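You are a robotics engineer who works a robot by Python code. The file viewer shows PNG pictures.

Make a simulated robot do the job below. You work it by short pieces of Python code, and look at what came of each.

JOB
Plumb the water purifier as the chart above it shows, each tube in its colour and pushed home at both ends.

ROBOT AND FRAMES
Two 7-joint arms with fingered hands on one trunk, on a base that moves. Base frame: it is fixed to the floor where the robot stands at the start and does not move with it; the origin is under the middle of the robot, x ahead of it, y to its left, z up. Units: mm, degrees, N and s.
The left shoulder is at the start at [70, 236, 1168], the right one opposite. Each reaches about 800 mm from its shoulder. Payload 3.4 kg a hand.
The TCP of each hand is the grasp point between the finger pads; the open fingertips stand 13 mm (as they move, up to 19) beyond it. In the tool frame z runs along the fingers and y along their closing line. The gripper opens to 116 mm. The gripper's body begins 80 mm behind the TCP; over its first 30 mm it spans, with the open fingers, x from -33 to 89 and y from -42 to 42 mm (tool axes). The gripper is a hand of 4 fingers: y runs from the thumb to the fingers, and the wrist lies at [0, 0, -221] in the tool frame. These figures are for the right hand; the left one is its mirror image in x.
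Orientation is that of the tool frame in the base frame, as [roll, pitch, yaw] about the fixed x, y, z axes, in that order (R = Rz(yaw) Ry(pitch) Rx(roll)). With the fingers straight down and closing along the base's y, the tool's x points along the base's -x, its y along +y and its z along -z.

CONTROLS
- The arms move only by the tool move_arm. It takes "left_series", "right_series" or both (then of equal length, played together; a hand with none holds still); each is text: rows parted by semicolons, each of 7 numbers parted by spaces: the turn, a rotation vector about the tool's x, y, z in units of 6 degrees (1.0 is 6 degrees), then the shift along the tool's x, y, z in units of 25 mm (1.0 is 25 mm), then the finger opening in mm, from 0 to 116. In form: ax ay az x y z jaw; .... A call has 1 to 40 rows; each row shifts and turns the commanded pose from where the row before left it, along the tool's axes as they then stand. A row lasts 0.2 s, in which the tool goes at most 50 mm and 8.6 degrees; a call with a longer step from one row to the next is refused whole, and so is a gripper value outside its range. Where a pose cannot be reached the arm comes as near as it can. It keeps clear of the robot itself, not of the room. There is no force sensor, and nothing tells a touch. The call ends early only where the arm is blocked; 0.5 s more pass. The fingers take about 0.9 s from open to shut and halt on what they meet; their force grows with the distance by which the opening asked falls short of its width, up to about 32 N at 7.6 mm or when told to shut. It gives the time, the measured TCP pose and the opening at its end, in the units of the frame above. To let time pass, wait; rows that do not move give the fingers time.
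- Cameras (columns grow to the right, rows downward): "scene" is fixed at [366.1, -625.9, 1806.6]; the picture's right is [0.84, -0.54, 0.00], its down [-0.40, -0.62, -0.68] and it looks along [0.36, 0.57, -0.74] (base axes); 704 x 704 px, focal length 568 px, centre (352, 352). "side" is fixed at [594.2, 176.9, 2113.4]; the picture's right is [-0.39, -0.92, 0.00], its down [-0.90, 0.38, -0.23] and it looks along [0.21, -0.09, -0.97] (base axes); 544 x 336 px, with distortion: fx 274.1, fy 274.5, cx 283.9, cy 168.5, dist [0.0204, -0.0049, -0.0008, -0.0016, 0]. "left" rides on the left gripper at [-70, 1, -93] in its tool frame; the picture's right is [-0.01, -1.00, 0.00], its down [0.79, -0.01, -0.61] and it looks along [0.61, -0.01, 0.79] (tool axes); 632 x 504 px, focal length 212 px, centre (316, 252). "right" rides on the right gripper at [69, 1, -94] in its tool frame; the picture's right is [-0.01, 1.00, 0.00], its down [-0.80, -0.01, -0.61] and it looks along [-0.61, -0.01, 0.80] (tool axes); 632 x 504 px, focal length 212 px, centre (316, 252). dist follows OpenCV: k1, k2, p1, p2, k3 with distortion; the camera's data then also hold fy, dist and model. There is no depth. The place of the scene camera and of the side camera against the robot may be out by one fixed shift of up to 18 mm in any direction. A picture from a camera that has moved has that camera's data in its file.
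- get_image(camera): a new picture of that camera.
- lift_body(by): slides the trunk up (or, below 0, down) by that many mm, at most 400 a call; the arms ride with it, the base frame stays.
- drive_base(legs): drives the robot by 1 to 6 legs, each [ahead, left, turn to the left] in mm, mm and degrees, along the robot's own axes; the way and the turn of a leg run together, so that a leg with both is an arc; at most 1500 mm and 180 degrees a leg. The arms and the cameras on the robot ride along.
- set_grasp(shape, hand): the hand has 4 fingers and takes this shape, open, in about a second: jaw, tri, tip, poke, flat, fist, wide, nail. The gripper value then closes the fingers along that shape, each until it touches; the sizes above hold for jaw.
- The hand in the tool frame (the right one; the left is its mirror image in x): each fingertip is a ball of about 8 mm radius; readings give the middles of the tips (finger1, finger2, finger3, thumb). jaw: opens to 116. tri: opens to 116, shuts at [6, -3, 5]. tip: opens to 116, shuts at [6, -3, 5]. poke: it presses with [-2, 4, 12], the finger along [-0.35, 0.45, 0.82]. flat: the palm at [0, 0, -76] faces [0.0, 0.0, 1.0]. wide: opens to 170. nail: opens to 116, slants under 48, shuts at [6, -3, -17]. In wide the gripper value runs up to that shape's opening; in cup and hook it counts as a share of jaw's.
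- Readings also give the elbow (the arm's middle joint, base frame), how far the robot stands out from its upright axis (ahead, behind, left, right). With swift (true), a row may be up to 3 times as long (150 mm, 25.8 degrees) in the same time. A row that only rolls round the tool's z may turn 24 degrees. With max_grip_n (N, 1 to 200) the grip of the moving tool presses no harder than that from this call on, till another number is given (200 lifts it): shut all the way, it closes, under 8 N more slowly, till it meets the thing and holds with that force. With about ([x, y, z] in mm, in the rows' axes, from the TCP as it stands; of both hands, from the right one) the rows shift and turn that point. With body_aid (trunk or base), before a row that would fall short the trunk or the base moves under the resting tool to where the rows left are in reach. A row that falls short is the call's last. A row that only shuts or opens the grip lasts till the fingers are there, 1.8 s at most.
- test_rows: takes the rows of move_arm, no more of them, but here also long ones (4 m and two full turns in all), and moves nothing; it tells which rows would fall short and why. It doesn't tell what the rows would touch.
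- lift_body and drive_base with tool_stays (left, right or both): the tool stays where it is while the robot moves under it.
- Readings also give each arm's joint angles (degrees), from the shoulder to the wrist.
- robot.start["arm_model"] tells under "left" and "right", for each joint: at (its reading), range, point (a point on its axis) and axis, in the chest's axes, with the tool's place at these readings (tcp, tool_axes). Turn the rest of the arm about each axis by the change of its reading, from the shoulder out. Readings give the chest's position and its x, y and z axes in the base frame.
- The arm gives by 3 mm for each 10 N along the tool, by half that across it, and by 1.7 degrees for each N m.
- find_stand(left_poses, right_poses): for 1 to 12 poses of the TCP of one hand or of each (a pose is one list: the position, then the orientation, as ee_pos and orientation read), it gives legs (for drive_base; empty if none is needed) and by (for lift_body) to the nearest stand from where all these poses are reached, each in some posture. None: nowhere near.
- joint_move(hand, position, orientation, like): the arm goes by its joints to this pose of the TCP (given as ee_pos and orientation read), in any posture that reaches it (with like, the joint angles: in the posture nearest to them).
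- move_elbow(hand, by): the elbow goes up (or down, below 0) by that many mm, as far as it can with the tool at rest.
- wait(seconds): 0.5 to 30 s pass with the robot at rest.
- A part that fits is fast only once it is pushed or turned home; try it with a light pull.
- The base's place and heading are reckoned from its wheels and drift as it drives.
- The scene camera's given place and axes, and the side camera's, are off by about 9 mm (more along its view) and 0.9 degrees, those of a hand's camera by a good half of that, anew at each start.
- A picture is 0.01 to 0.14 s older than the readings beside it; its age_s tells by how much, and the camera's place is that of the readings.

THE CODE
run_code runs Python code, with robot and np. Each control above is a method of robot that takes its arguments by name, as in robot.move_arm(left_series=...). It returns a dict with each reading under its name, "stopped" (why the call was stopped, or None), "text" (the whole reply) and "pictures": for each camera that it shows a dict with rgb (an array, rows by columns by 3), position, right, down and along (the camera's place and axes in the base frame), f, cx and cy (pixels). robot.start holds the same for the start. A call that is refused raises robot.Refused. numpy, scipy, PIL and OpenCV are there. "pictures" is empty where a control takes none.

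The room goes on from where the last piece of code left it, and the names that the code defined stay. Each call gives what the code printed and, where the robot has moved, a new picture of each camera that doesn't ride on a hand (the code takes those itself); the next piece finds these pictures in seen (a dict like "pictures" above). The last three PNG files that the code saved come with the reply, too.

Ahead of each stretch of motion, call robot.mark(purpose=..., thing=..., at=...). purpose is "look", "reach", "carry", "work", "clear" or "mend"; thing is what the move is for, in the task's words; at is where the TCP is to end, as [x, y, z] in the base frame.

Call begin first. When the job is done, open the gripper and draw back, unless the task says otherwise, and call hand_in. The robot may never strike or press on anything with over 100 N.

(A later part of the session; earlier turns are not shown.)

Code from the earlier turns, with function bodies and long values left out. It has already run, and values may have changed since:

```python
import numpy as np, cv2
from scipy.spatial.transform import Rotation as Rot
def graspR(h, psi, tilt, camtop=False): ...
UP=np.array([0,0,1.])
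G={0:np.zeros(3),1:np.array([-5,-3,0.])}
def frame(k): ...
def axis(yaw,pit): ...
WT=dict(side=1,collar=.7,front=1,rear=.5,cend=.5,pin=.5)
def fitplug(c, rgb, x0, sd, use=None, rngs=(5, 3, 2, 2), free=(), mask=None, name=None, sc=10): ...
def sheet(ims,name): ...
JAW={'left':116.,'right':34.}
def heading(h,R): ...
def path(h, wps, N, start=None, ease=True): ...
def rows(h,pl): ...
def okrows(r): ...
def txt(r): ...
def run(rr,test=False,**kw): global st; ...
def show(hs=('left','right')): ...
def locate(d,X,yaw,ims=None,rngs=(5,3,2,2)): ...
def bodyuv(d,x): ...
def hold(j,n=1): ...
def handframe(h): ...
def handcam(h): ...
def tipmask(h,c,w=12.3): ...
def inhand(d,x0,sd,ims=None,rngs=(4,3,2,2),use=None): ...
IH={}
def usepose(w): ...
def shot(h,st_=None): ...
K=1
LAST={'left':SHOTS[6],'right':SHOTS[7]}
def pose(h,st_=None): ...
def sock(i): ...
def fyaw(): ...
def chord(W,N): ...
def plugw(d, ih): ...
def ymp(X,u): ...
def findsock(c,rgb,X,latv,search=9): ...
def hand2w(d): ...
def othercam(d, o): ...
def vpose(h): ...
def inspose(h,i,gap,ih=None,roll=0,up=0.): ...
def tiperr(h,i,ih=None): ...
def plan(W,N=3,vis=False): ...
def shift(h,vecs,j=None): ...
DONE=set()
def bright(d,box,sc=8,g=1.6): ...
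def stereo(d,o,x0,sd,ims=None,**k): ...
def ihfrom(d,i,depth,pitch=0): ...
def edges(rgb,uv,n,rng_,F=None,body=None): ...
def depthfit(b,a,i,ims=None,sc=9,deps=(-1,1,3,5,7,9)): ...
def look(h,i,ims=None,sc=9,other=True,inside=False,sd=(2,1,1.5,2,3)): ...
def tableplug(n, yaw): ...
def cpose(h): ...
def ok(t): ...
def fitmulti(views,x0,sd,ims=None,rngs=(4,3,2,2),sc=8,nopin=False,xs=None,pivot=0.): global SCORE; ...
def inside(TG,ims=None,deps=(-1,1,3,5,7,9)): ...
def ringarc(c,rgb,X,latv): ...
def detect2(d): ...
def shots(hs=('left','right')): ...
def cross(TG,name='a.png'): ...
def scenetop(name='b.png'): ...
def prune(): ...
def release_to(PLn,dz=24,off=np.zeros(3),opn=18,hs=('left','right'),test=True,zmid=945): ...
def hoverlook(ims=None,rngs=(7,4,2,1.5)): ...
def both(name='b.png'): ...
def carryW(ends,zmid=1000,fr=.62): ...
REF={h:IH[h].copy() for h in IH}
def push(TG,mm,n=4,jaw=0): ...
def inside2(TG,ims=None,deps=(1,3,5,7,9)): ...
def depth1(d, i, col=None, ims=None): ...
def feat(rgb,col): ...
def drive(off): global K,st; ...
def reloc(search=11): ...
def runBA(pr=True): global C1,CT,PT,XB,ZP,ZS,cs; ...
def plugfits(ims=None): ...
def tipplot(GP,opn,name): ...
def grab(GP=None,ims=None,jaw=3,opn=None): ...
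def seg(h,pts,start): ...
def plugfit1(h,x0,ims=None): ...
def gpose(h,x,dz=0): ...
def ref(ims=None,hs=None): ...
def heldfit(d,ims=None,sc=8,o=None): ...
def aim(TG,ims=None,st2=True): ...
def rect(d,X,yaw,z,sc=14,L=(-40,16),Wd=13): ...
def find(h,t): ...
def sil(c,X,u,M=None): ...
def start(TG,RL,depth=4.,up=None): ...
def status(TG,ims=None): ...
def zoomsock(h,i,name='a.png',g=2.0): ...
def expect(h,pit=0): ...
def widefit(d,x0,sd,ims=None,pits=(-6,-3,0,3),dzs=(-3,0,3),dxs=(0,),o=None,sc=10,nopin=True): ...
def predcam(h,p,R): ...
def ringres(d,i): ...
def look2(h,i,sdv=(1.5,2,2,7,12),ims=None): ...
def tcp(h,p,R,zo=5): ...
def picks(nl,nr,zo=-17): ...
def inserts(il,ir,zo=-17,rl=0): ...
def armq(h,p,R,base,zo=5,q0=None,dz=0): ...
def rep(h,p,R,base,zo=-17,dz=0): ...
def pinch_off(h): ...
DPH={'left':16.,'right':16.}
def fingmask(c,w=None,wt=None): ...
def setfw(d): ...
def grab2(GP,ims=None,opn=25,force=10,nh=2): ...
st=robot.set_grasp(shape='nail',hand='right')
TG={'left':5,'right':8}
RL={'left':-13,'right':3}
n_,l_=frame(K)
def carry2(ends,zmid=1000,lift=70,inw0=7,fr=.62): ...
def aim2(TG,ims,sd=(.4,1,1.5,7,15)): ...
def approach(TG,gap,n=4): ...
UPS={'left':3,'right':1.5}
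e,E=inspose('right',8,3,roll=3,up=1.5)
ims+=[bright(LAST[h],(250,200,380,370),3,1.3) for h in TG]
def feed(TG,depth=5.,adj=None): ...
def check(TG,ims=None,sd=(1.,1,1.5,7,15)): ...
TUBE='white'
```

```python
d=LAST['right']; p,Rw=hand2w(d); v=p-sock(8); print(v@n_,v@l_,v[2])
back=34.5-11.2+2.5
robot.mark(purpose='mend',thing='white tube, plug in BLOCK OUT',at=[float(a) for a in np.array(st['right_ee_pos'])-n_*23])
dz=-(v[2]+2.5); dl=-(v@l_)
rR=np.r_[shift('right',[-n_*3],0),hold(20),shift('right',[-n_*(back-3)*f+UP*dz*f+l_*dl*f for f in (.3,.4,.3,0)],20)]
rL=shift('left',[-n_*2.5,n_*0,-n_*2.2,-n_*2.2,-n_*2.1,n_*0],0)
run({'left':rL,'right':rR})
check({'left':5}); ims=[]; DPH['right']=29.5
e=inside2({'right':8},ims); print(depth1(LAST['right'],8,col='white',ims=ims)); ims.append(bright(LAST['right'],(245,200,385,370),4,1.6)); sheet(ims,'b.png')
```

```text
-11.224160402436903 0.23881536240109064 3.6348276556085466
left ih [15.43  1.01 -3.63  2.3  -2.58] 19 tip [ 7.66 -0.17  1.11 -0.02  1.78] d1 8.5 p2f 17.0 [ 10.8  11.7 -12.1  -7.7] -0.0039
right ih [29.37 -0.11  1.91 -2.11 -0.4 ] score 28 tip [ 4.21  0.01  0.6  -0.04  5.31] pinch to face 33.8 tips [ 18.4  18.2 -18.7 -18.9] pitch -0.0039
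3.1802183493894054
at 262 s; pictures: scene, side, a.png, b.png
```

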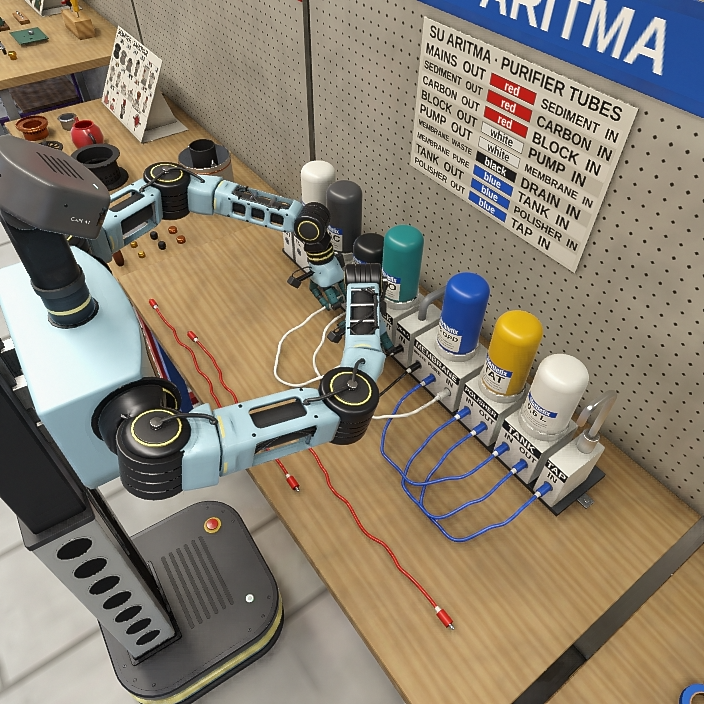

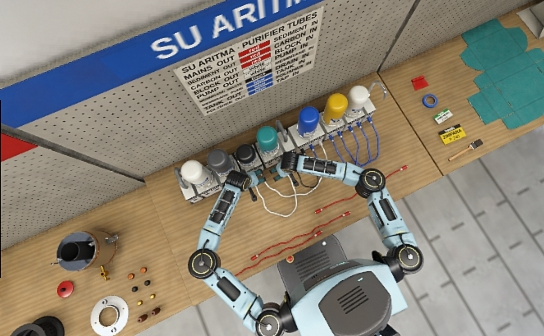

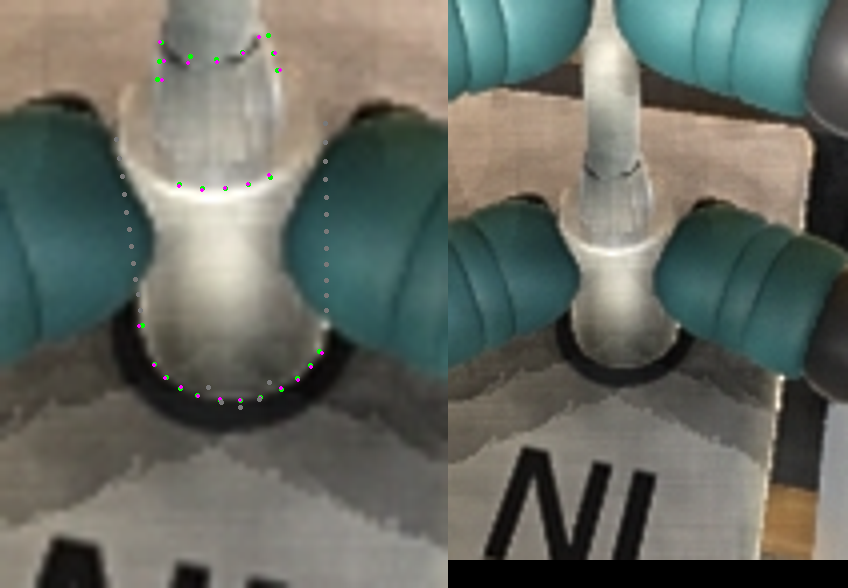

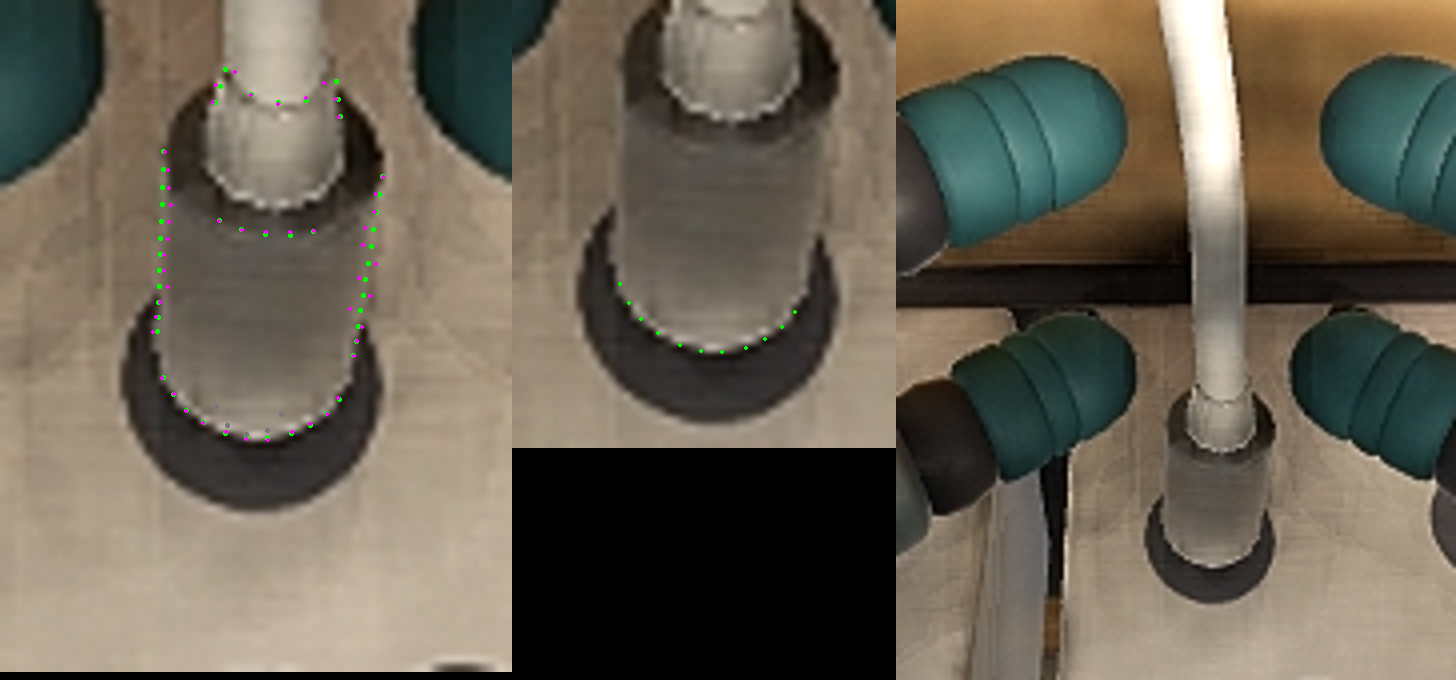

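```python
robot.mark(purpose='work',thing='white tube, plug into BLOCK OUT',at=[float(a) for a in np.array(st['right_ee_pos'])+n_*5])
run({'right':np.r_[shift('right',[l_*.9+UP*.7-n_*.4],20),hold(0,2),shift('right',[n_*1.5+UP*1.3,n_*3+UP*1.1,n_*3.2+UP*.4,n_*3.2,n_*0],0)]},max_grip_n=30)
ims=[]; e=inside2({'right':8},ims); print(depth1(LAST['right'],8,col='white',ims=ims)); ims.append(bright(LAST['right'],(245,200,385,370),4,1.6)); sheet(ims,'b.png')
```

```text
right ih [28.23 -1.16 -1.48 -1.93 -6.13] score 24 tip [ 8.48  0.04  0.26  0.63 -0.32] pinch to face 28.8 tips [ 8.   8.5 -8.5 -9.1] pitch -0.0009
9.14642556158778
at 265 s; pictures: scene, side, b.png
```

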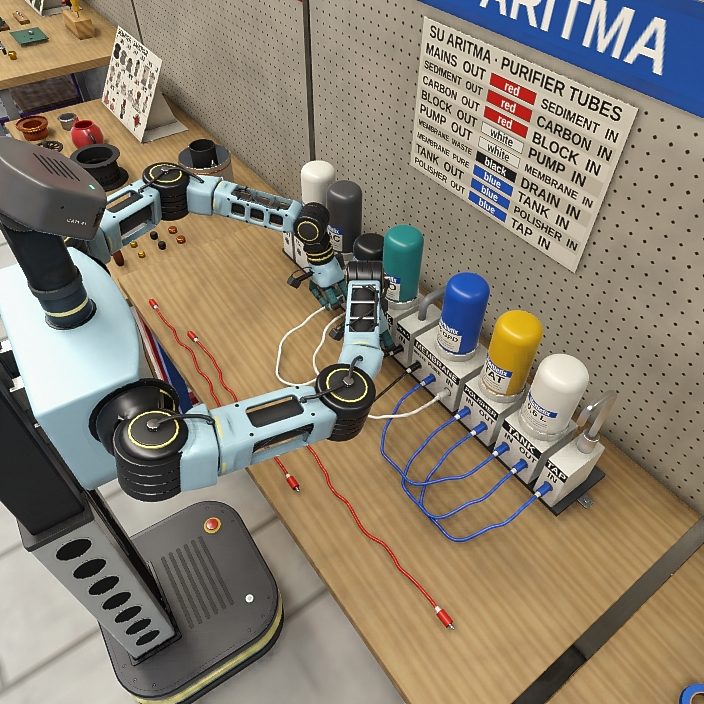

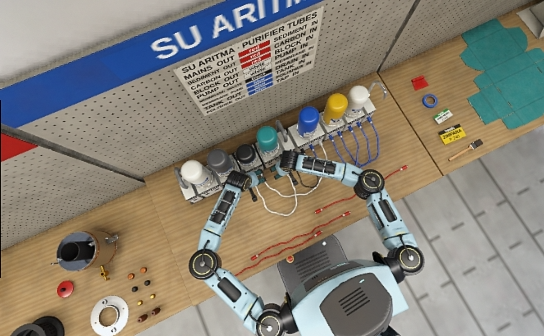

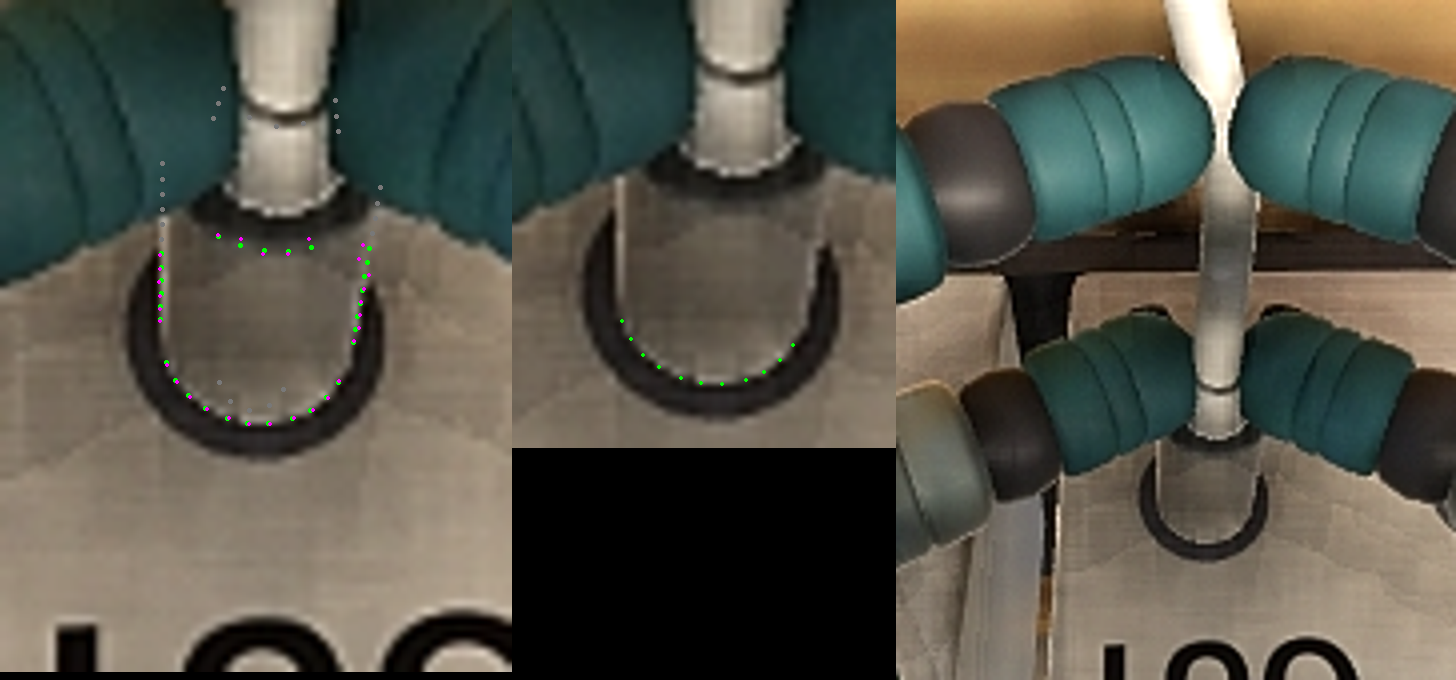

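```python
robot.mark(purpose='work',thing='white tube, light pull at BLOCK OUT',at=[float(a) for a in np.array(st['right_ee_pos'])-n_*2])
push({'right':8},-7.3,n=3,jaw=0)
shots(); ims=[]
for h,i in TG.items():
    LAST[h]['loaded']=True; print(h,depth1(LAST[h],i,col='white',ims=ims),(sock(i)-hand2w(LAST[h])[0])@n_)
print(st['chest axes'][0][2]); sheet(ims,'a.png'); sc_=scenetop('b.png')
```

```text
left 8.981945603097907 17.087832671875464
right 9.437404932979 29.86288261521226
-0.0032
at 266 s; pictures: scene, side, a.png, b.png
```

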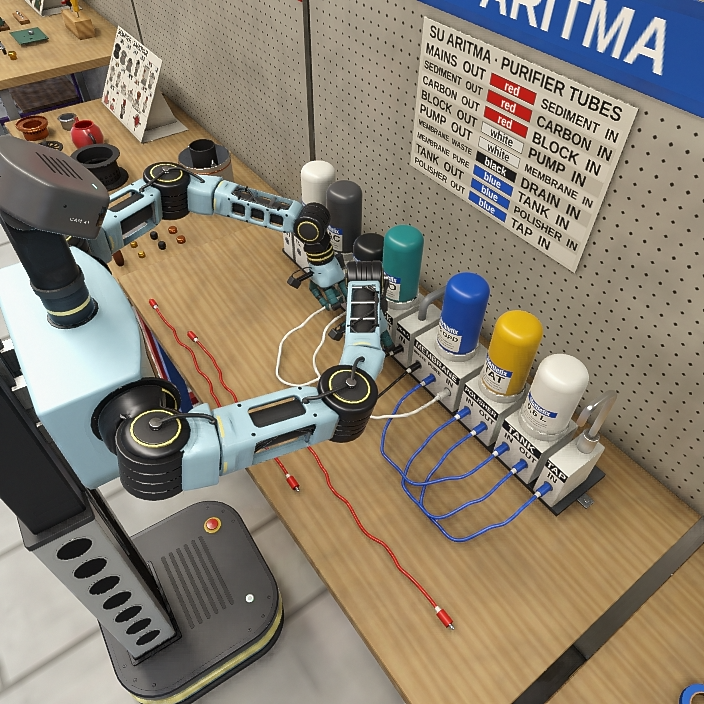

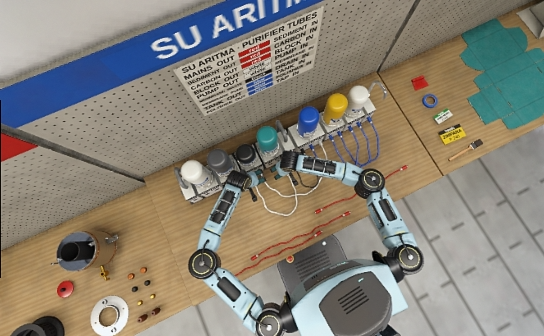

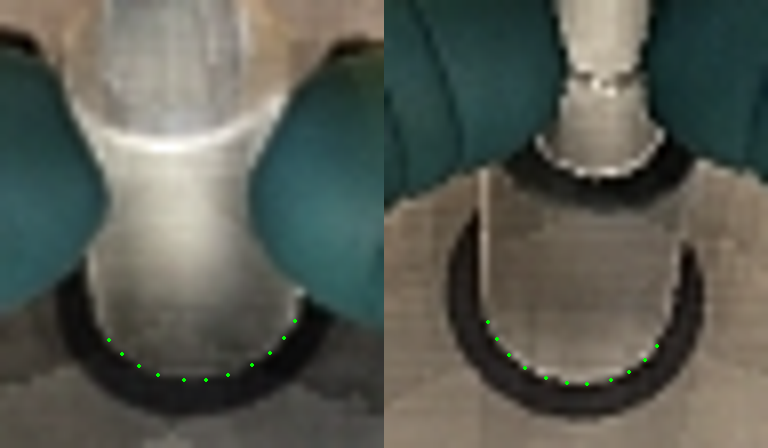

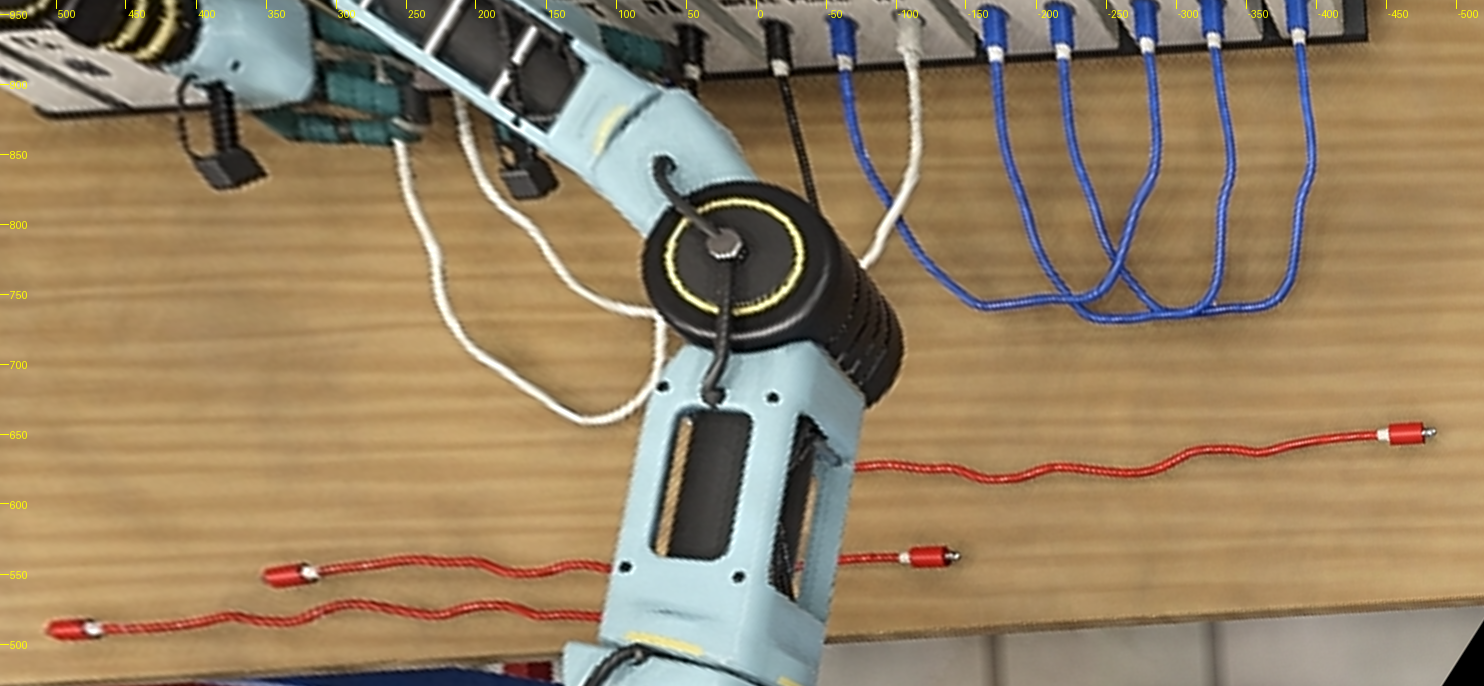

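```python
DP=15.5; DPH={'left':15.5,'right':15.5}
for b in ((290,72),(330,72),(360,72),(330,110),(360,110),(330,20)):
    print('base',b)
    for h,n,y in (('left','r3L',92),('right','r3R',-86.5)):
        print('  ',n,rep(h,*gpose(h,tableplug(n,y)),b))
    for h,i,s in (('left',4,-12),('right',7,-2)):
        print('   s',i,rep(h,sock(i)-n_*14,Rot.from_rotvec(n_*np.radians(s)).as_matrix()@graspR(h,4,5),b))
for b in ((240,130),(220,130),(220,200),(250,250),(220,280)):
    print('base',b)
    for h,n,y in (('left','r2L',93),('right','r2R',-86.5),('left','r1L',93),('right','r1R',-86.5)):
        print('  ',n,rep(h,*gpose(h,tableplug(n,y)),b))
for b in ((300,300,0),(350,300,0),(380,300,0),(350,300,10),(350,280,15)):
    print('base',b)
    for h,i,s in (('left',2,-3),('right',3,-3),('left',0,-3),('right',1,-3)):
        print('   s',i,rep(h,sock(i)-n_*14,Rot.from_rotvec(n_*np.radians(s)).as_matrix()@graspR(h,4,5),b))
```

```text
base (290, 72)
   r3L [79, -2, -102, 92, 78, -80, 99]
   r3R [59, 94, -82, 100, 88, -67, 2]
   s 4 [86, 43, -96, 81, 94, -69, -49]
   s 7 [79, -10, -84, 38, 73, -85, -46]
base (330, 72)
   r3L [78, -3, -102, 98, 76, -81, 106]
   r3R [58, 102, -85, 107, 88, -63, 2]
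   s 4 [86, 50, -98, 94, 91, -67, -42]
   s 7 [78, -1, -85, 59, 72, -87, -34]
base (360, 72)
   r3L [77, -4, -103, 103, 75, -82, 111]
   r3R [57, 107, -86, 112, 88, -60, 2]
   s 4 [87, 55, -99, 102, 89, -67, -38]
   s 7 [77, 3, -85, 70, 71, -89, -27]
base (330, 110)
   r3L [77, -11, -102, 89, 78, -81, 104]
   r3R [58, 101, -85, 99, 91, -63, -6]
   s 4 [86, 45, -98, 93, 90, -67, -37]
   s 7 [77, 7, -84, 68, 72, -88, -34]
base (360, 110)
   r3L [76, -12, -102, 93, 76, -82, 110]
   r3R [57, 107, -87, 104, 92, -60, -7]
   s 4 [87, 49, -99, 102, 88, -67, -33]
   s 7 [77, 11, -85, 78, 71, -89, -27]
base (330, 20)
   r3L [78, 8, -103, 109, 74, -81, 107]
   r3R [57, 101, -84, 116, 83, -64, 13]
   s 4 [87, 56, -98, 93, 94, -68, -50]
   s 7 [79, -15, -85, 42, 72, -86, -37]
base (240, 130)
   r2L [82, 61, -109, 136, 68, -76, 83]
   r2R [56, 71, -81, 135, 65, -81, 60]
   r1L [84, 102, -114, 141, 66, -71, 46]
   r1R [56, 37, -85, 130, 59, -95, 86]
base (220, 130)
   r2L [82, 59, -108, 132, 70, -75, 80]
   r2R [57, 69, -80, 130, 67, -82, 58]
   r1L [85, 97, -113, 137, 69, -71, 47]
   r1R [57, 37, -84, 126, 60, -94, 83]
base (220, 200)
   r2L [81, 43, -106, 127, 71, -77, 91]
   r2R [56, 81, -80, 129, 71, -76, 46]
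   r1L [83, 84, -113, 141, 66, -73, 65]
   r1R [56, 53, -83, 133, 62, -89, 75]
base (250, 250)
   r2L [80, 32, -106, 127, 70, -79, 102]
   r2R [55, 94, -82, 131, 73, -69, 37]
   r1L [81, 75, -114, 144, 60, -75, 80] FAIL 0.109
   r1R [54, 67, -84, 142, 60, -84, 71]
base (220, 280)
   r2L [80, 25, -104, 118, 74, -79, 99]
   r2R [57, 92, -81, 123, 77, -70, 30]
   r1L [81, 64, -111, 140, 65, -76, 84]
   r1R [55, 71, -82, 136, 64, -82, 62]
base (300, 300, 0)
   s 2 [88, 22, -99, 78, 87, -75, -29]
   s 3 [78, 1, -85, 58, 72, -87, -37]
   s 0 [89, 39, -100, 88, 87, -74, -37]
   s 1 [81, -23, -88, 14, 76, -82, -48] FAIL 0.243
base (350, 300, 0)
   s 2 [89, 28, -100, 93, 85, -75, -20]
   s 3 [77, 8, -85, 76, 71, -90, -26]
   s 0 [90, 46, -102, 102, 84, -73, -29]
   s 1 [78, -15, -86, 51, 71, -88, -28]
base (380, 300, 0)
   s 2 [89, 31, -101, 101, 83, -75, -14]
   s 3 [76, 11, -86, 85, 71, -91, -21]
   s 0 [90, 50, -103, 110, 83, -74, -24]
   s 1 [77, -11, -87, 62, 71, -90, -21]
base (350, 300, 10)
   s 2 [87, 11, -99, 79, 86, -75, -27]
   s 3 [76, 24, -84, 90, 71, -91, -19]
   s 0 [88, 29, -100, 89, 86, -74, -35]
   s 1 [77, 4, -85, 70, 71, -91, -18]
base (350, 280, 15)
   s 2 [87, 6, -99, 74, 87, -75, -33]
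   s 3 [75, 29, -84, 93, 72, -91, -15]
   s 0 [88, 23, -99, 83, 87, -74, -40]
   s 1 [77, 8, -85, 73, 71, -91, -15]
at 266 s; pictures: none, as the robot has not moved
```

```python
COL='red'; TUBE='red'; WT['rear']=.6
OFF=np.array([55,13,0.])
PL={'left':tableplug('r3L',92)+[0,-2,0,0,0],'right':tableplug('r3R',-86)}; print(PL)
def release2(PLn,dz=30,off=np.zeros(3),opn=20,hs=('left','right'),zmid=950,lag=None):
    n_,l_=frame(K); W={}
    for h in ('left','right'):
        p,R=cpose(h); g,Gm=gpose(h,PLn[h],dz); g=g-off; rv=Rot.from_matrix(Gm@R.T).as_rotvec()
        if h in hs: JAW[h]=opn; p1=p+R@np.array([0,0,-30])-n_*12
        else: p1=p+(g-p)*.08+[0,0,4]
        f=(lag or {}).get(h,.55); m=p1+(g-p1)*f; m[2]=zmid
        W[h]=[(.16,p1,R,opn),(.6,m,Rot.from_rotvec(rv*.55).as_matrix()@R,25),(1,g,Gm,25)]
    rr=plan(W,10,vis=all(LAST[h]['t']==st['t'] for h in W)); rr={h:np.r_[hold(JAW[h]),rr[h]] for h in rr}
    for h in rr: rr[h][:,6]=np.where(rr[h][:,6]>opn+1.5,25,opn)
    return rr,W
rr,W=release2(PL,off=OFF,lag={'left':.5,'right':.6}); N=len(rr['left'])-1
print(N,[int(np.linalg.norm(a[0]-b[0])) for a,b in zip(path('left',W['left'],N),path('right',W['right'],N))],rr['left'][:,6])
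t=run(rr,test=True)
```

```text
{'left': array([622.27,   7.31, 848.09,  92.49,   0.  ]), 'right': array([ 655.23, -471.31,  848.09,  -85.51,    0.  ])}
29 [147, 148, 150, 152, 153, 154, 155, 157, 164, 177, 195, 218, 243, 270, 297, 322, 343, 360, 373, 386, 397, 407, 416, 423, 430, 435, 440, 444, 446, 448] [20. 20. 20. 20. 20. 20. 20. 20. 20. 20. 25. 25. 25. 25. 25. 25. 25. 25. 25. 25. 25. 25. 25. 25. 25. 25. 25. 25. 25. 25.]
test: every row is in reach
left fingertips at the last pose, as now bent (base frame): [[578.0, -58.0, 875.0], [578.0, -20.0, 877.0], [554.0, -21.0, 877.0], [560.0, -59.0, 875.0]]
right fingertips at the last pose, as now bent (base frame): [[602.0, -430.0, 875.0], [606.0, -468.0, 876.0], [588.0, -469.0, 876.0], [585.0, -431.0, 875.0]]
at 266 s; pictures: scene, side
```

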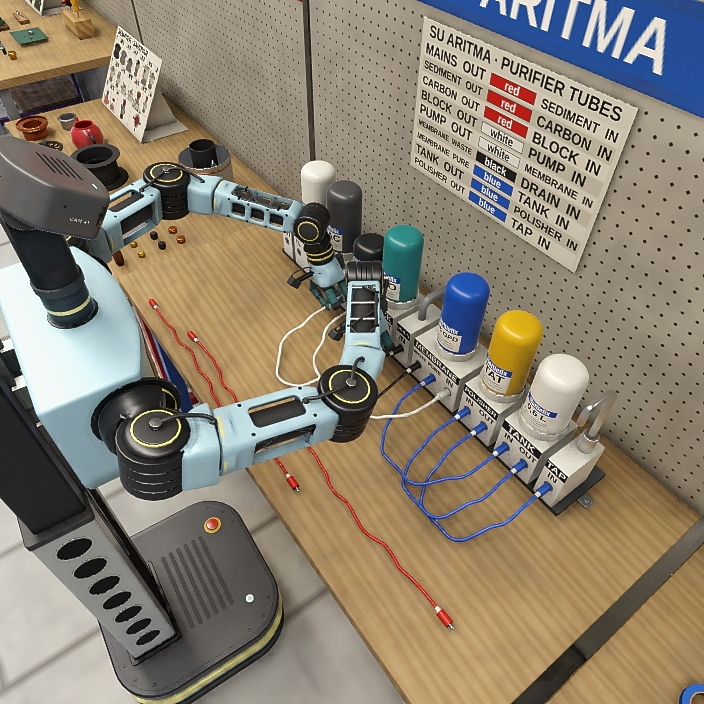

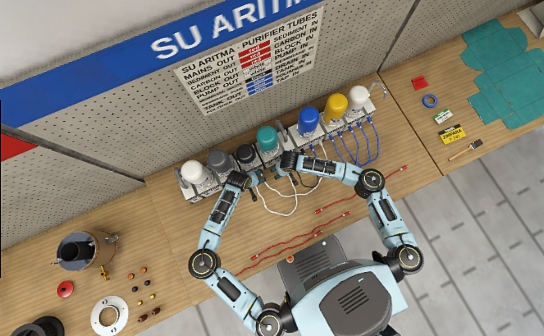

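```python
def faceclear(W,N):
    o={}
    for h in W:
        m=[]
        for p,R,_ in path(h,W[h],N):
            Rw=R@handframe(h).T; P_=np.array([[13,76,30],[13,-76,30],[31-12,42,87],[31-12,-42,87],[-51,76,30],[-51,-76,30]])
            m.append(-((p+P_@Rw.T-sock(8))@n_).max())
        o[h]=np.round(m).astype(int).tolist()
    return o
fc=faceclear(W,N); print(fc)
if min(min(v) for v in fc.values())>=0:
    g,Gm=gpose('left',PL['left'],30)
    robot.mark(purpose='reach',thing='red tube for CARBON OUT to BLOCK IN',at=[float(a) for a in g-Gm@pinch_off('left')])
    run(rr); drive(OFF); prune(); shots(); ims=[]; plugfits(ims); sheet(ims,'a.png'); both(); show()
```

```text
{'left': [3, 3, 4, 6, 8, 12, 16, 21, 30, 40, 48, 57, 66, 77, 88, 101, 114, 126, 139, 153, 166, 179, 193, 205, 217, 229, 239, 248, 255, 261], 'right': [16, 17, 18, 20, 22, 25, 30, 35, 46, 57, 67, 79, 92, 106, 120, 135, 148, 160, 171, 182, 193, 204, 214, 223, 231, 239, 246, 252, 257, 261]}
[341.6, 89.0, 0.9] None
left [621.23   7.03 848.02  93.91   0.01] [-1.04 -0.28 -0.07  1.43  0.01] score 36 []
right [ 655.16 -470.65  848.02  -85.73    0.01] [-0.07  0.66 -0.06 -0.21  0.01] score 37 []
left pinch [623.08  -5.55 875.28] head/tilt [92.4   0.21] roll -0.20 w 24.1 q [  87   -7 -103  100   85  -79  109]
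right pinch [ 654.29 -454.39  875.49] head/tilt [-85.63   0.46] roll 0.03 w 25.2 q [ 65 109 -86 110  90 -68  -2]
at 275 s; pictures: scene, side, a.png, b.png
```

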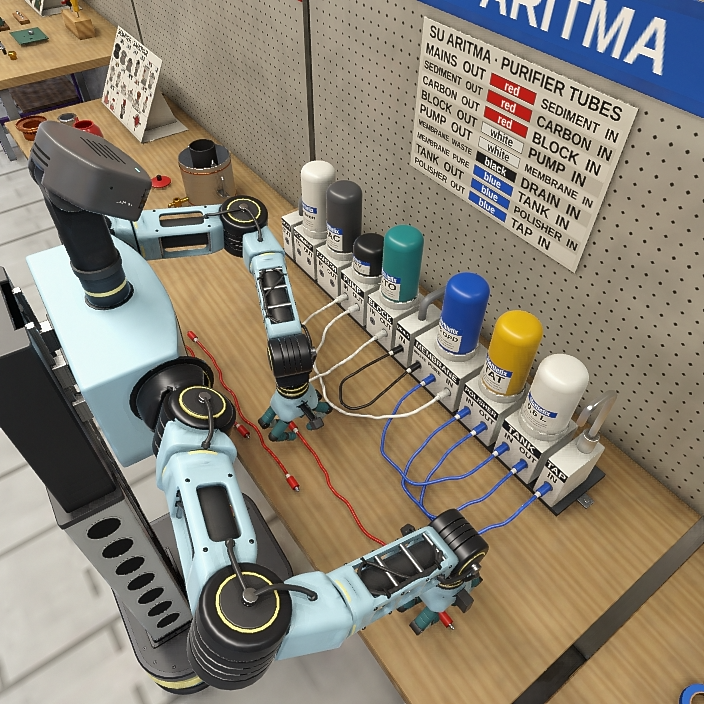

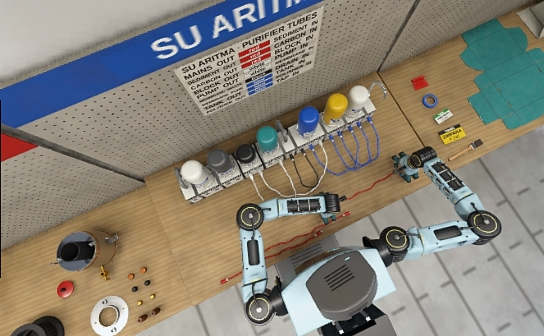

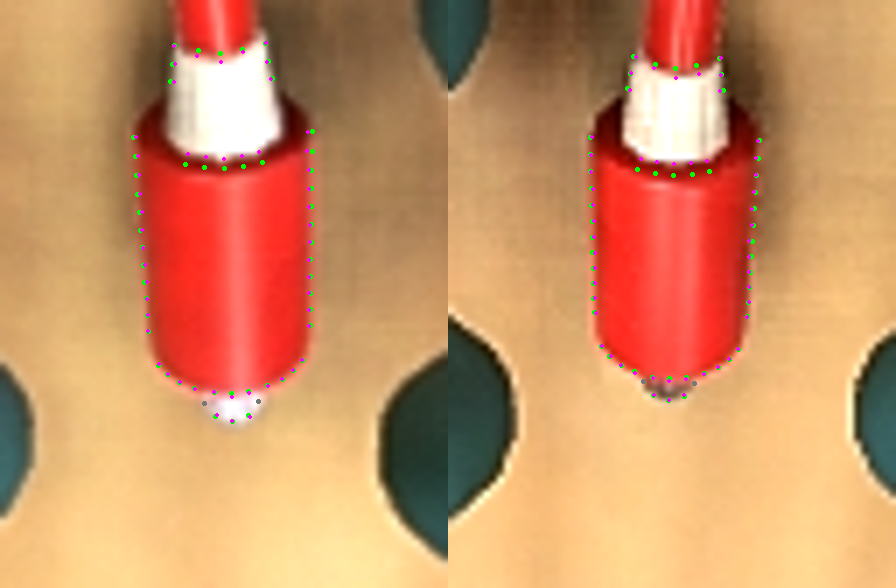

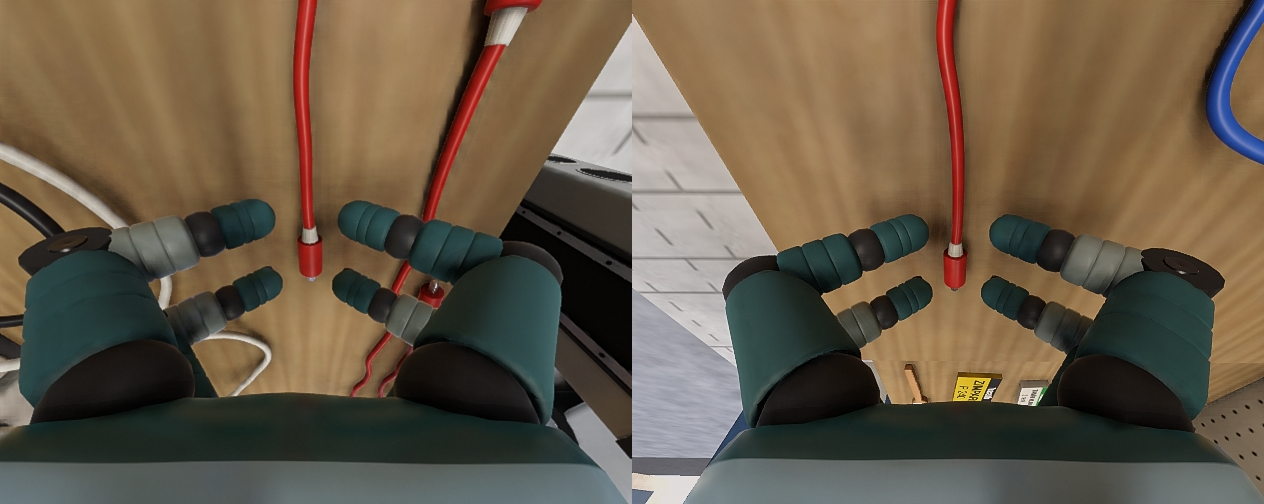

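```python
WT['rear']=0; plugfits(None)
GP={h:gpose(h,PL[h],.8) for h in PL}
robot.mark(purpose='reach',thing='red tube, both plugs',at=[float(a) for a in GP['left'][0]-GP['left'][1]@pinch_off('left')])
ims=[]; grab2(GP,ims,force=8,nh=3); sheet(ims,'a.png'); show()
```

```text
left [621.23   7.1  848.02  93.91   0.01] [-0.01  0.07 -0.   -0.    0.  ] score 36 []
right [ 655.17 -470.73  848.02  -85.71    0.  ] [ 0.01 -0.08 -0.    0.02 -0.  ] score 37 []
left ih [15.48  0.12 -2.75  0.5  -0.94] score 22 pinch [620.45  -9.54 850.32] tips [  9.8  15.  -15.1  -8.7] [-16.7 -16.9 -16.7 -17.2]
right ih [16.37 -0.42 -1.87 -0.61 -0.32] score 22 pinch [ 651.68 -456.41  849.72] tips [  9.8  14.4 -14.8  -8. ] [-17.  -17.  -17.7 -16.5]
left pinch [620.45  -9.54 850.32] head/tilt [93.83  0.28] roll 0.09 w 4.3 q [  84   -9 -105   97   82  -77  110]
right pinch [ 651.68 -456.41  849.72] head/tilt [-85.67   0.35] roll 0.24 w 5.0 q [ 63 107 -89 108  89 -64  -2]
at 278 s; pictures: scene, side
```

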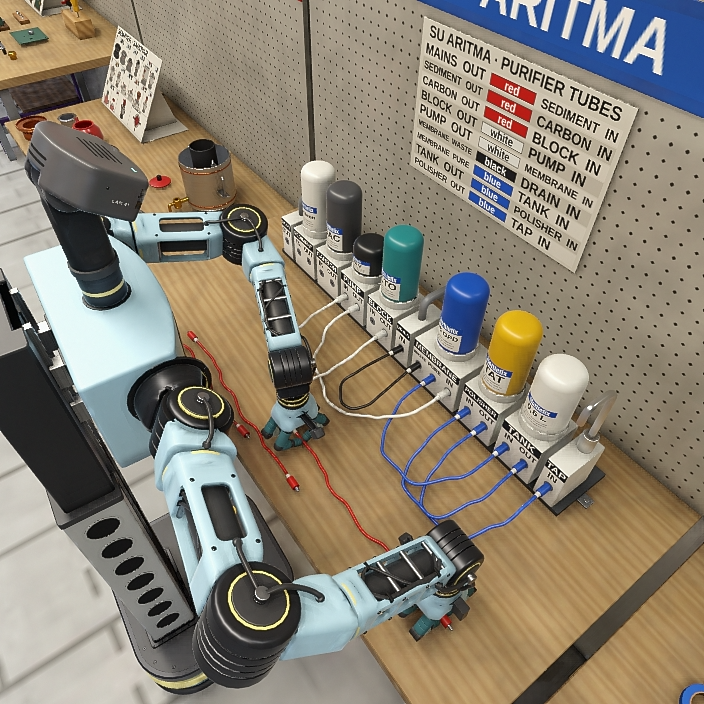

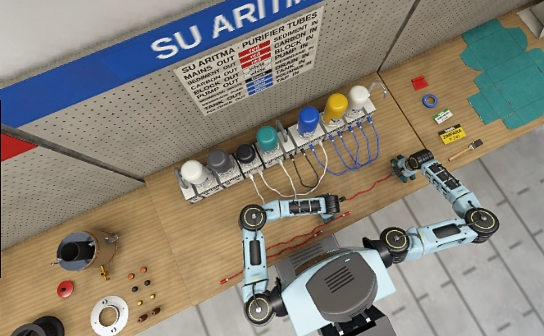

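```python
ims=[]; ref(ims,['left','right']); ims+=[bright(LAST[h],(240,190,390,330),3,1.3) for h in ('left','right')]; sheet(ims,'a.png')
```

```text
left ih [15.24  0.86 -1.54  0.61 -0.96] score 22 pinch [620.84  -9.53 849.11] tips [  9.8  15.  -15.1  -8.7] [-16.7 -16.9 -16.7 -17.2]
right ih [16.37 -0.41 -1.86 -0.6  -0.32] score 22 pinch [ 651.68 -456.41  849.72] tips [  9.8  14.4 -14.8  -8. ] [-17.  -17.  -17.7 -16.5]
at 278 s; pictures: a.png
```

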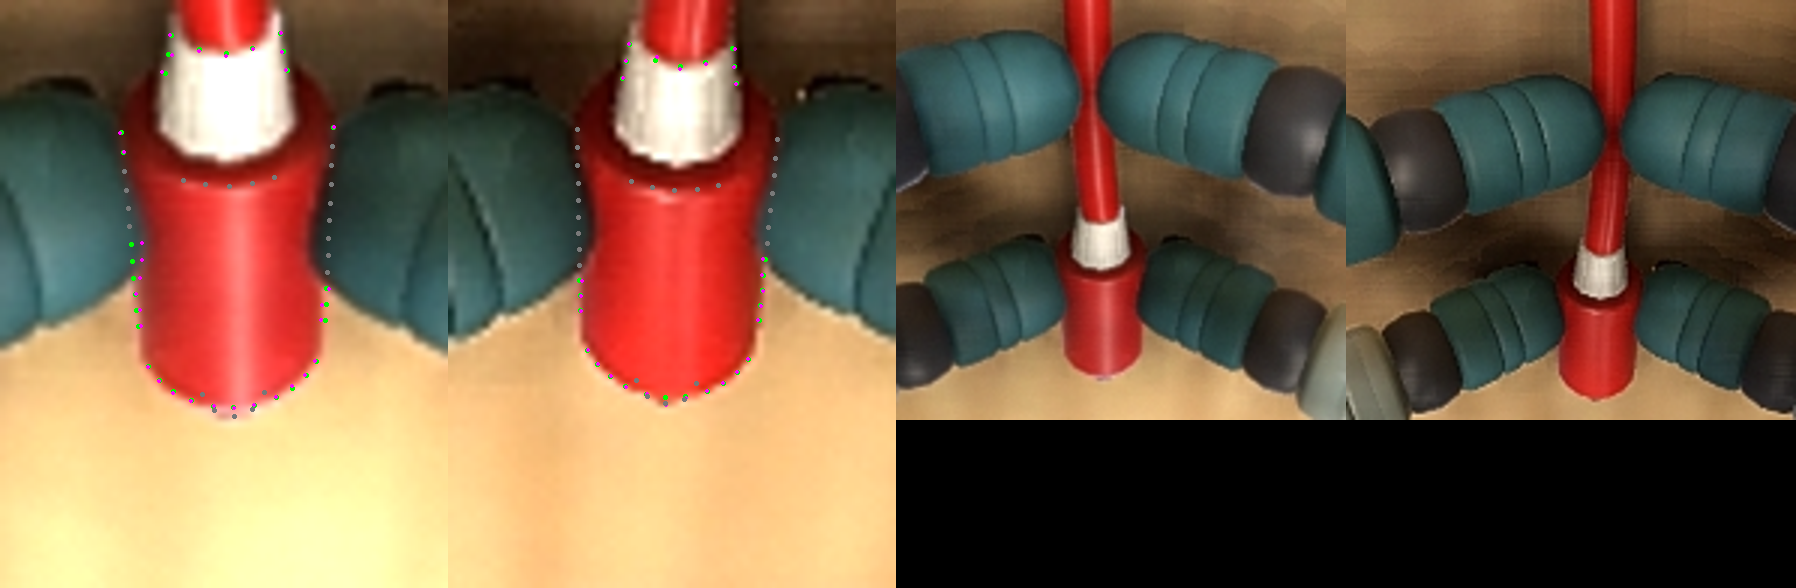

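```python
TG={'left':4,'right':7}; RL={'left':-11,'right':-2.5}; UPS={'left':2.5,'right':2.5}; n_,l_=frame(K)
def carry3(ends,zmid=1000,lift=70,inw0=7,fm=.6):
    W={}; P0={h:cpose(h) for h in ends}; cen=(P0['left'][0]+P0['right'][0])/2
    for h,(e,E) in ends.items():
        p,R=P0[h]; inw=(cen-p)*[1,1,0]; inw/=np.linalg.norm(inw); rv=Rot.from_matrix(E@R.T).as_rotvec(); Rf=lambda f:Rot.from_rotvec(rv*f).as_matrix()@R
        p1=p+inw*inw0+(e-p)*[1,1,0]*.03; p1[2]=ZP+lift; m=p+(e-p)*fm; m[2]=zmid
        W[h]=[(.19,p1,Rf(.08),0),(.54,m,Rf(.58),0),(.84,e-n_*16+UP*44+(p-e)*[0,.025,0],Rf(.95),0),(1,e,E,0)]
    return W
def sunk(h): r=REF[h].copy(); r[2]-=1.2; r[4]=-2; return r
ends={h:inspose(h,i,12,ih=sunk(h),roll=RL[h],up=UPS[h]) for h,i in TG.items()}
ends['right']=(ends['right'][0]+UP*3,ends['right'][1])
W=carry3(ends); rr=plan(W,12,vis=True); N=len(rr['left']); print(N,chord(W,N)); print(faceclear(W,N)); print(np.round(rr['right'][:6,3:6]*25,1))
t=run(rr,test=True)
if ok(t):
    robot.mark(purpose='carry',thing='red tube to CARBON OUT and BLOCK IN',at=[float(a) for a in ends['right'][0]-ends['right'][1]@pinch_off('right')])
    run(rr); prune(); print(reloc(11)); runBA(False); shots(); ims=[]; aim2(TG,ims); ims+=[bright(LAST[h],(250,200,380,370),3,1.3) for h in TG]; sheet(ims,'a.png'); both(); show(); print(G[K])
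```

```text
35 [372. 372. 371. 370. 369. 366. 363. 359. 354. 349. 341. 331. 318. 304. 289. 274. 259. 246. 234. 223. 212. 201. 190. 181. 172. 166. 162. 160. 159.
 159. 159. 158. 158. 158. 158. 158.]
{'left': [208, 208, 208, 208, 207, 206, 205, 203, 202, 200, 195, 186, 174, 160, 144, 128, 112, 98, 87, 78, 71, 64, 58, 53, 48, 44, 41, 38, 35, 33, 31, 29, 27, 26, 24, 24], 'right': [208, 208, 208, 207, 207, 206, 205, 203, 201, 199, 194, 185, 173, 159, 143, 127, 111, 97, 86, 77, 70, 64, 58, 53, 49, 45, 42, 39, 37, 34, 32, 30, 28, 27, 26, 25]}
[[ 0.1  0.  -4.7]
 [ 0.4  0.1 -5.8]
 [ 0.9  0.2 -6.9]
 [ 1.6  0.4 -7.7]
 [ 2.4  0.6 -8.5]
 [ 3.3  0.9 -9. ]]
test: every row is in reach
left fingertips at the last pose, as now bent (base frame): [[812.0, 260.0, 899.0], [850.0, 261.0, 903.0], [849.0, 285.0, 898.0], [811.0, 277.0, 895.0]]
right fingertips at the last pose, as now bent (base frame): [[822.0, 122.0, 895.0], [860.0, 128.0, 899.0], [862.0, 102.0, 900.0], [824.0, 104.0, 896.0]]
left 1 [581.76 373.85] d [ 0.8  -0.22] r 10.03 n 48 rms 0.06 sc 0.98
left 4 [309.51 323.8 ] d [ 0.31 -0.14] r 9.97 n 39 rms 0.05 sc 0.77
right 7 [322.63 330.7 ] d [ 0.65 -0.49] r 10.05 n 39 rms 0.07 sc 0.80
3
left ih [15.06  0.15 -3.74 -0.16 -4.32] [0.39 0.14 0.29 0.47 0.75] 15 tip [-12.08  -1.25  -2.37  -0.53   0.4 ] ['s1', 's4', 's3'] [  9.7  12.6 -12.8  -8.8] [-18.1 -18.  -17.  -18.1]
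right ih [16.22 -0.46 -4.3  -1.07 -3.47] [0.39 0.13 0.28 0.47 0.91] 16 tip [-10.21  -0.08  -3.86  -0.78   0.84] ['s7', 's4', 's8', 's10'] [  9.8  11.9 -13.8  -6.9] [-17.  -18.5 -18.7 -16.6]
left pinch [849.42 272.12 900.39] head/tilt [4.45 5.12] roll 10.75 w 4.3 q [ 84  52 -94 104  86 -71 -34]
right pinch [860.68 115.38 899.15] head/tilt [4.41 4.74] roll -2.61 w 3.7 q [ 76   8 -83  78  70 -92 -25]
[-0.24  7.51  0.47]
at 287 s; pictures: scene, side, a.png, b.png
```

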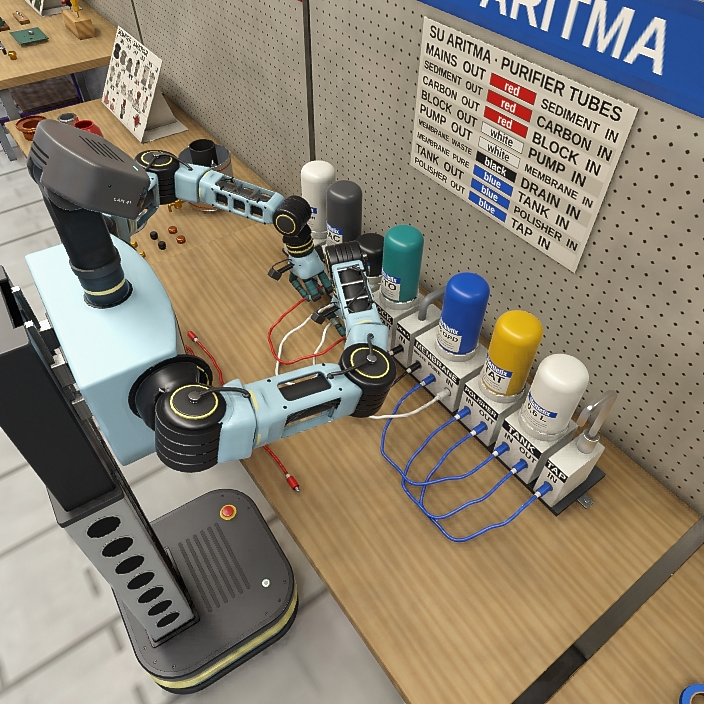

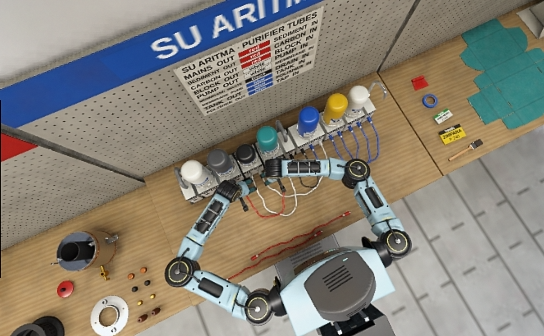

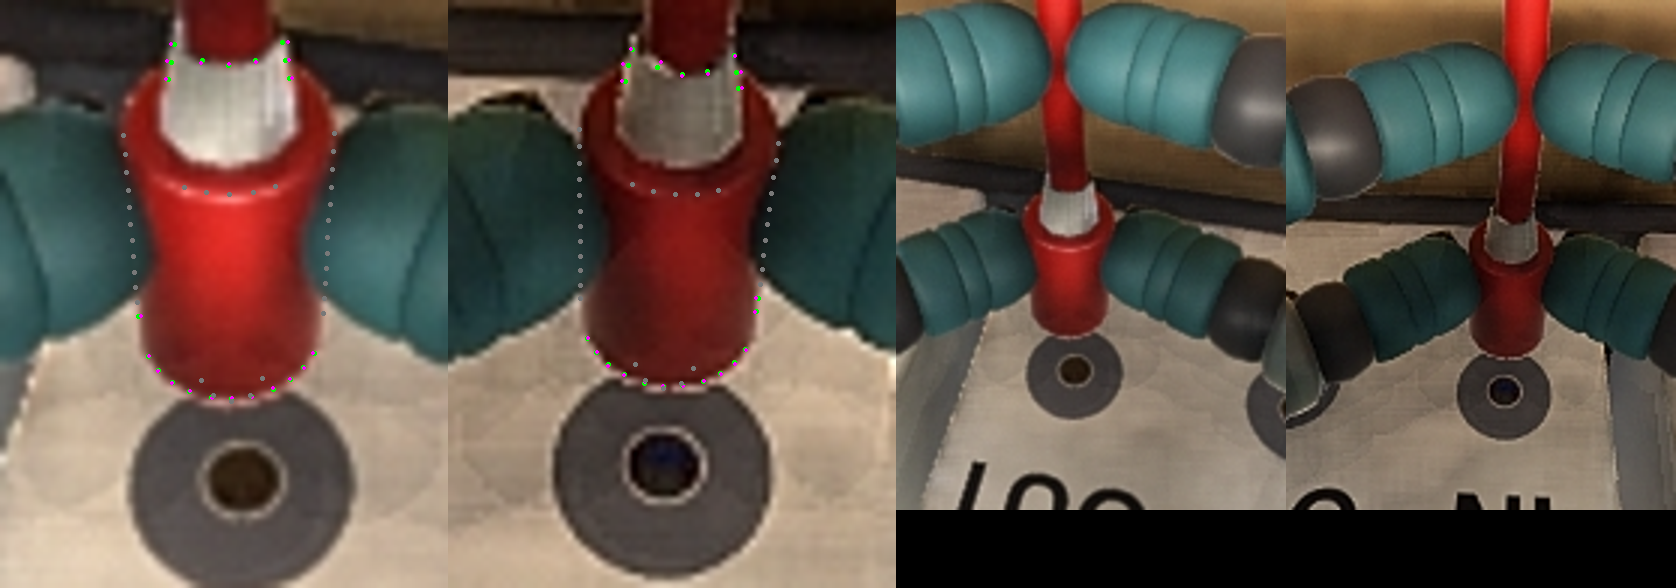

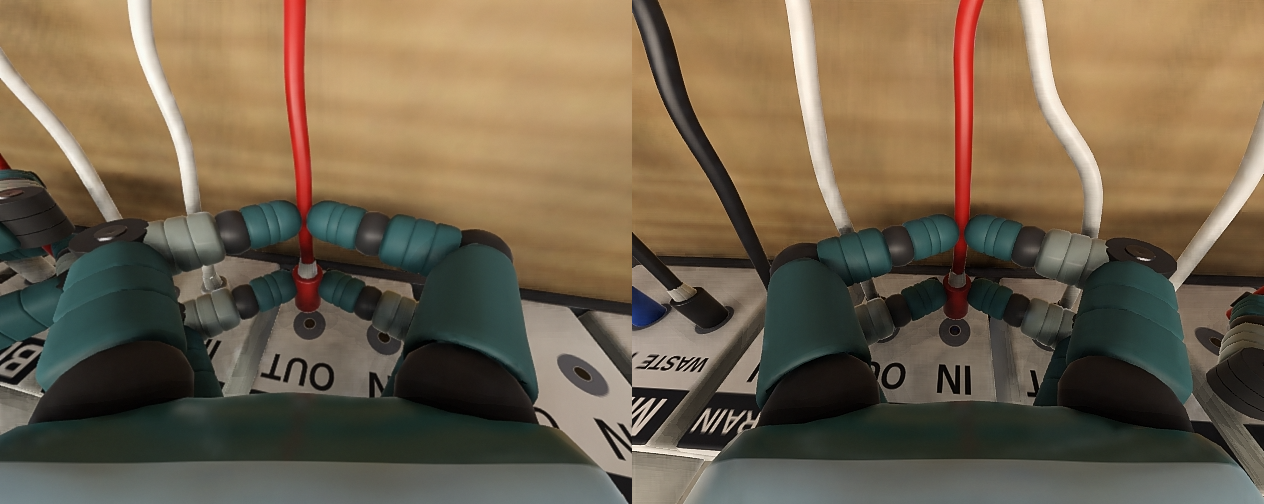

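```python
UPS={'left':.7,'right':1.2}
e,E=inspose('right',7,3,roll=RL['right'],up=UPS['right'])
robot.mark(purpose='work',thing='red tube, plugs into CARBON OUT and BLOCK IN',at=[float(a) for a in e-E@pinch_off('right')])
approach(TG,3); shots(); ims=[]; aim2(TG,ims); ims+=[bright(LAST[h],(250,200,380,370),3,1.3) for h in TG]; sheet(ims,'a.png'); show()
```

```text
left ih [15.19  0.34 -4.07  0.03 -4.79] [0.39 0.15 0.3  0.49 0.79] 13 tip [-2.49 -0.13 -0.41 -0.01  0.17] ['s1', 's4', 's3', 's8'] [  9.7  12.6 -12.8  -8.8] [-18.1 -18.  -17.  -18.1]
right ih [16.25 -0.91 -4.07 -2.21 -3.1 ] [0.39 0.14 0.28 0.47 0.78] 15 tip [-2.97 -0.51 -0.25 -0.96  1.33] ['s7', 's10'] [  9.8  11.9 -13.8  -6.9] [-17.  -18.5 -18.7 -16.6]
left pinch [858.84 273.28 902.95] head/tilt [4.87 5.4 ] roll 11.10 w 4.3 q [ 84  51 -93 102  86 -71 -35]
right pinch [868.24 115.67 902.76] head/tilt [5.35 4.84] roll -2.88 w 3.7 q [ 77   8 -83  76  70 -92 -28]
at 288 s; pictures: scene, side, a.png
```

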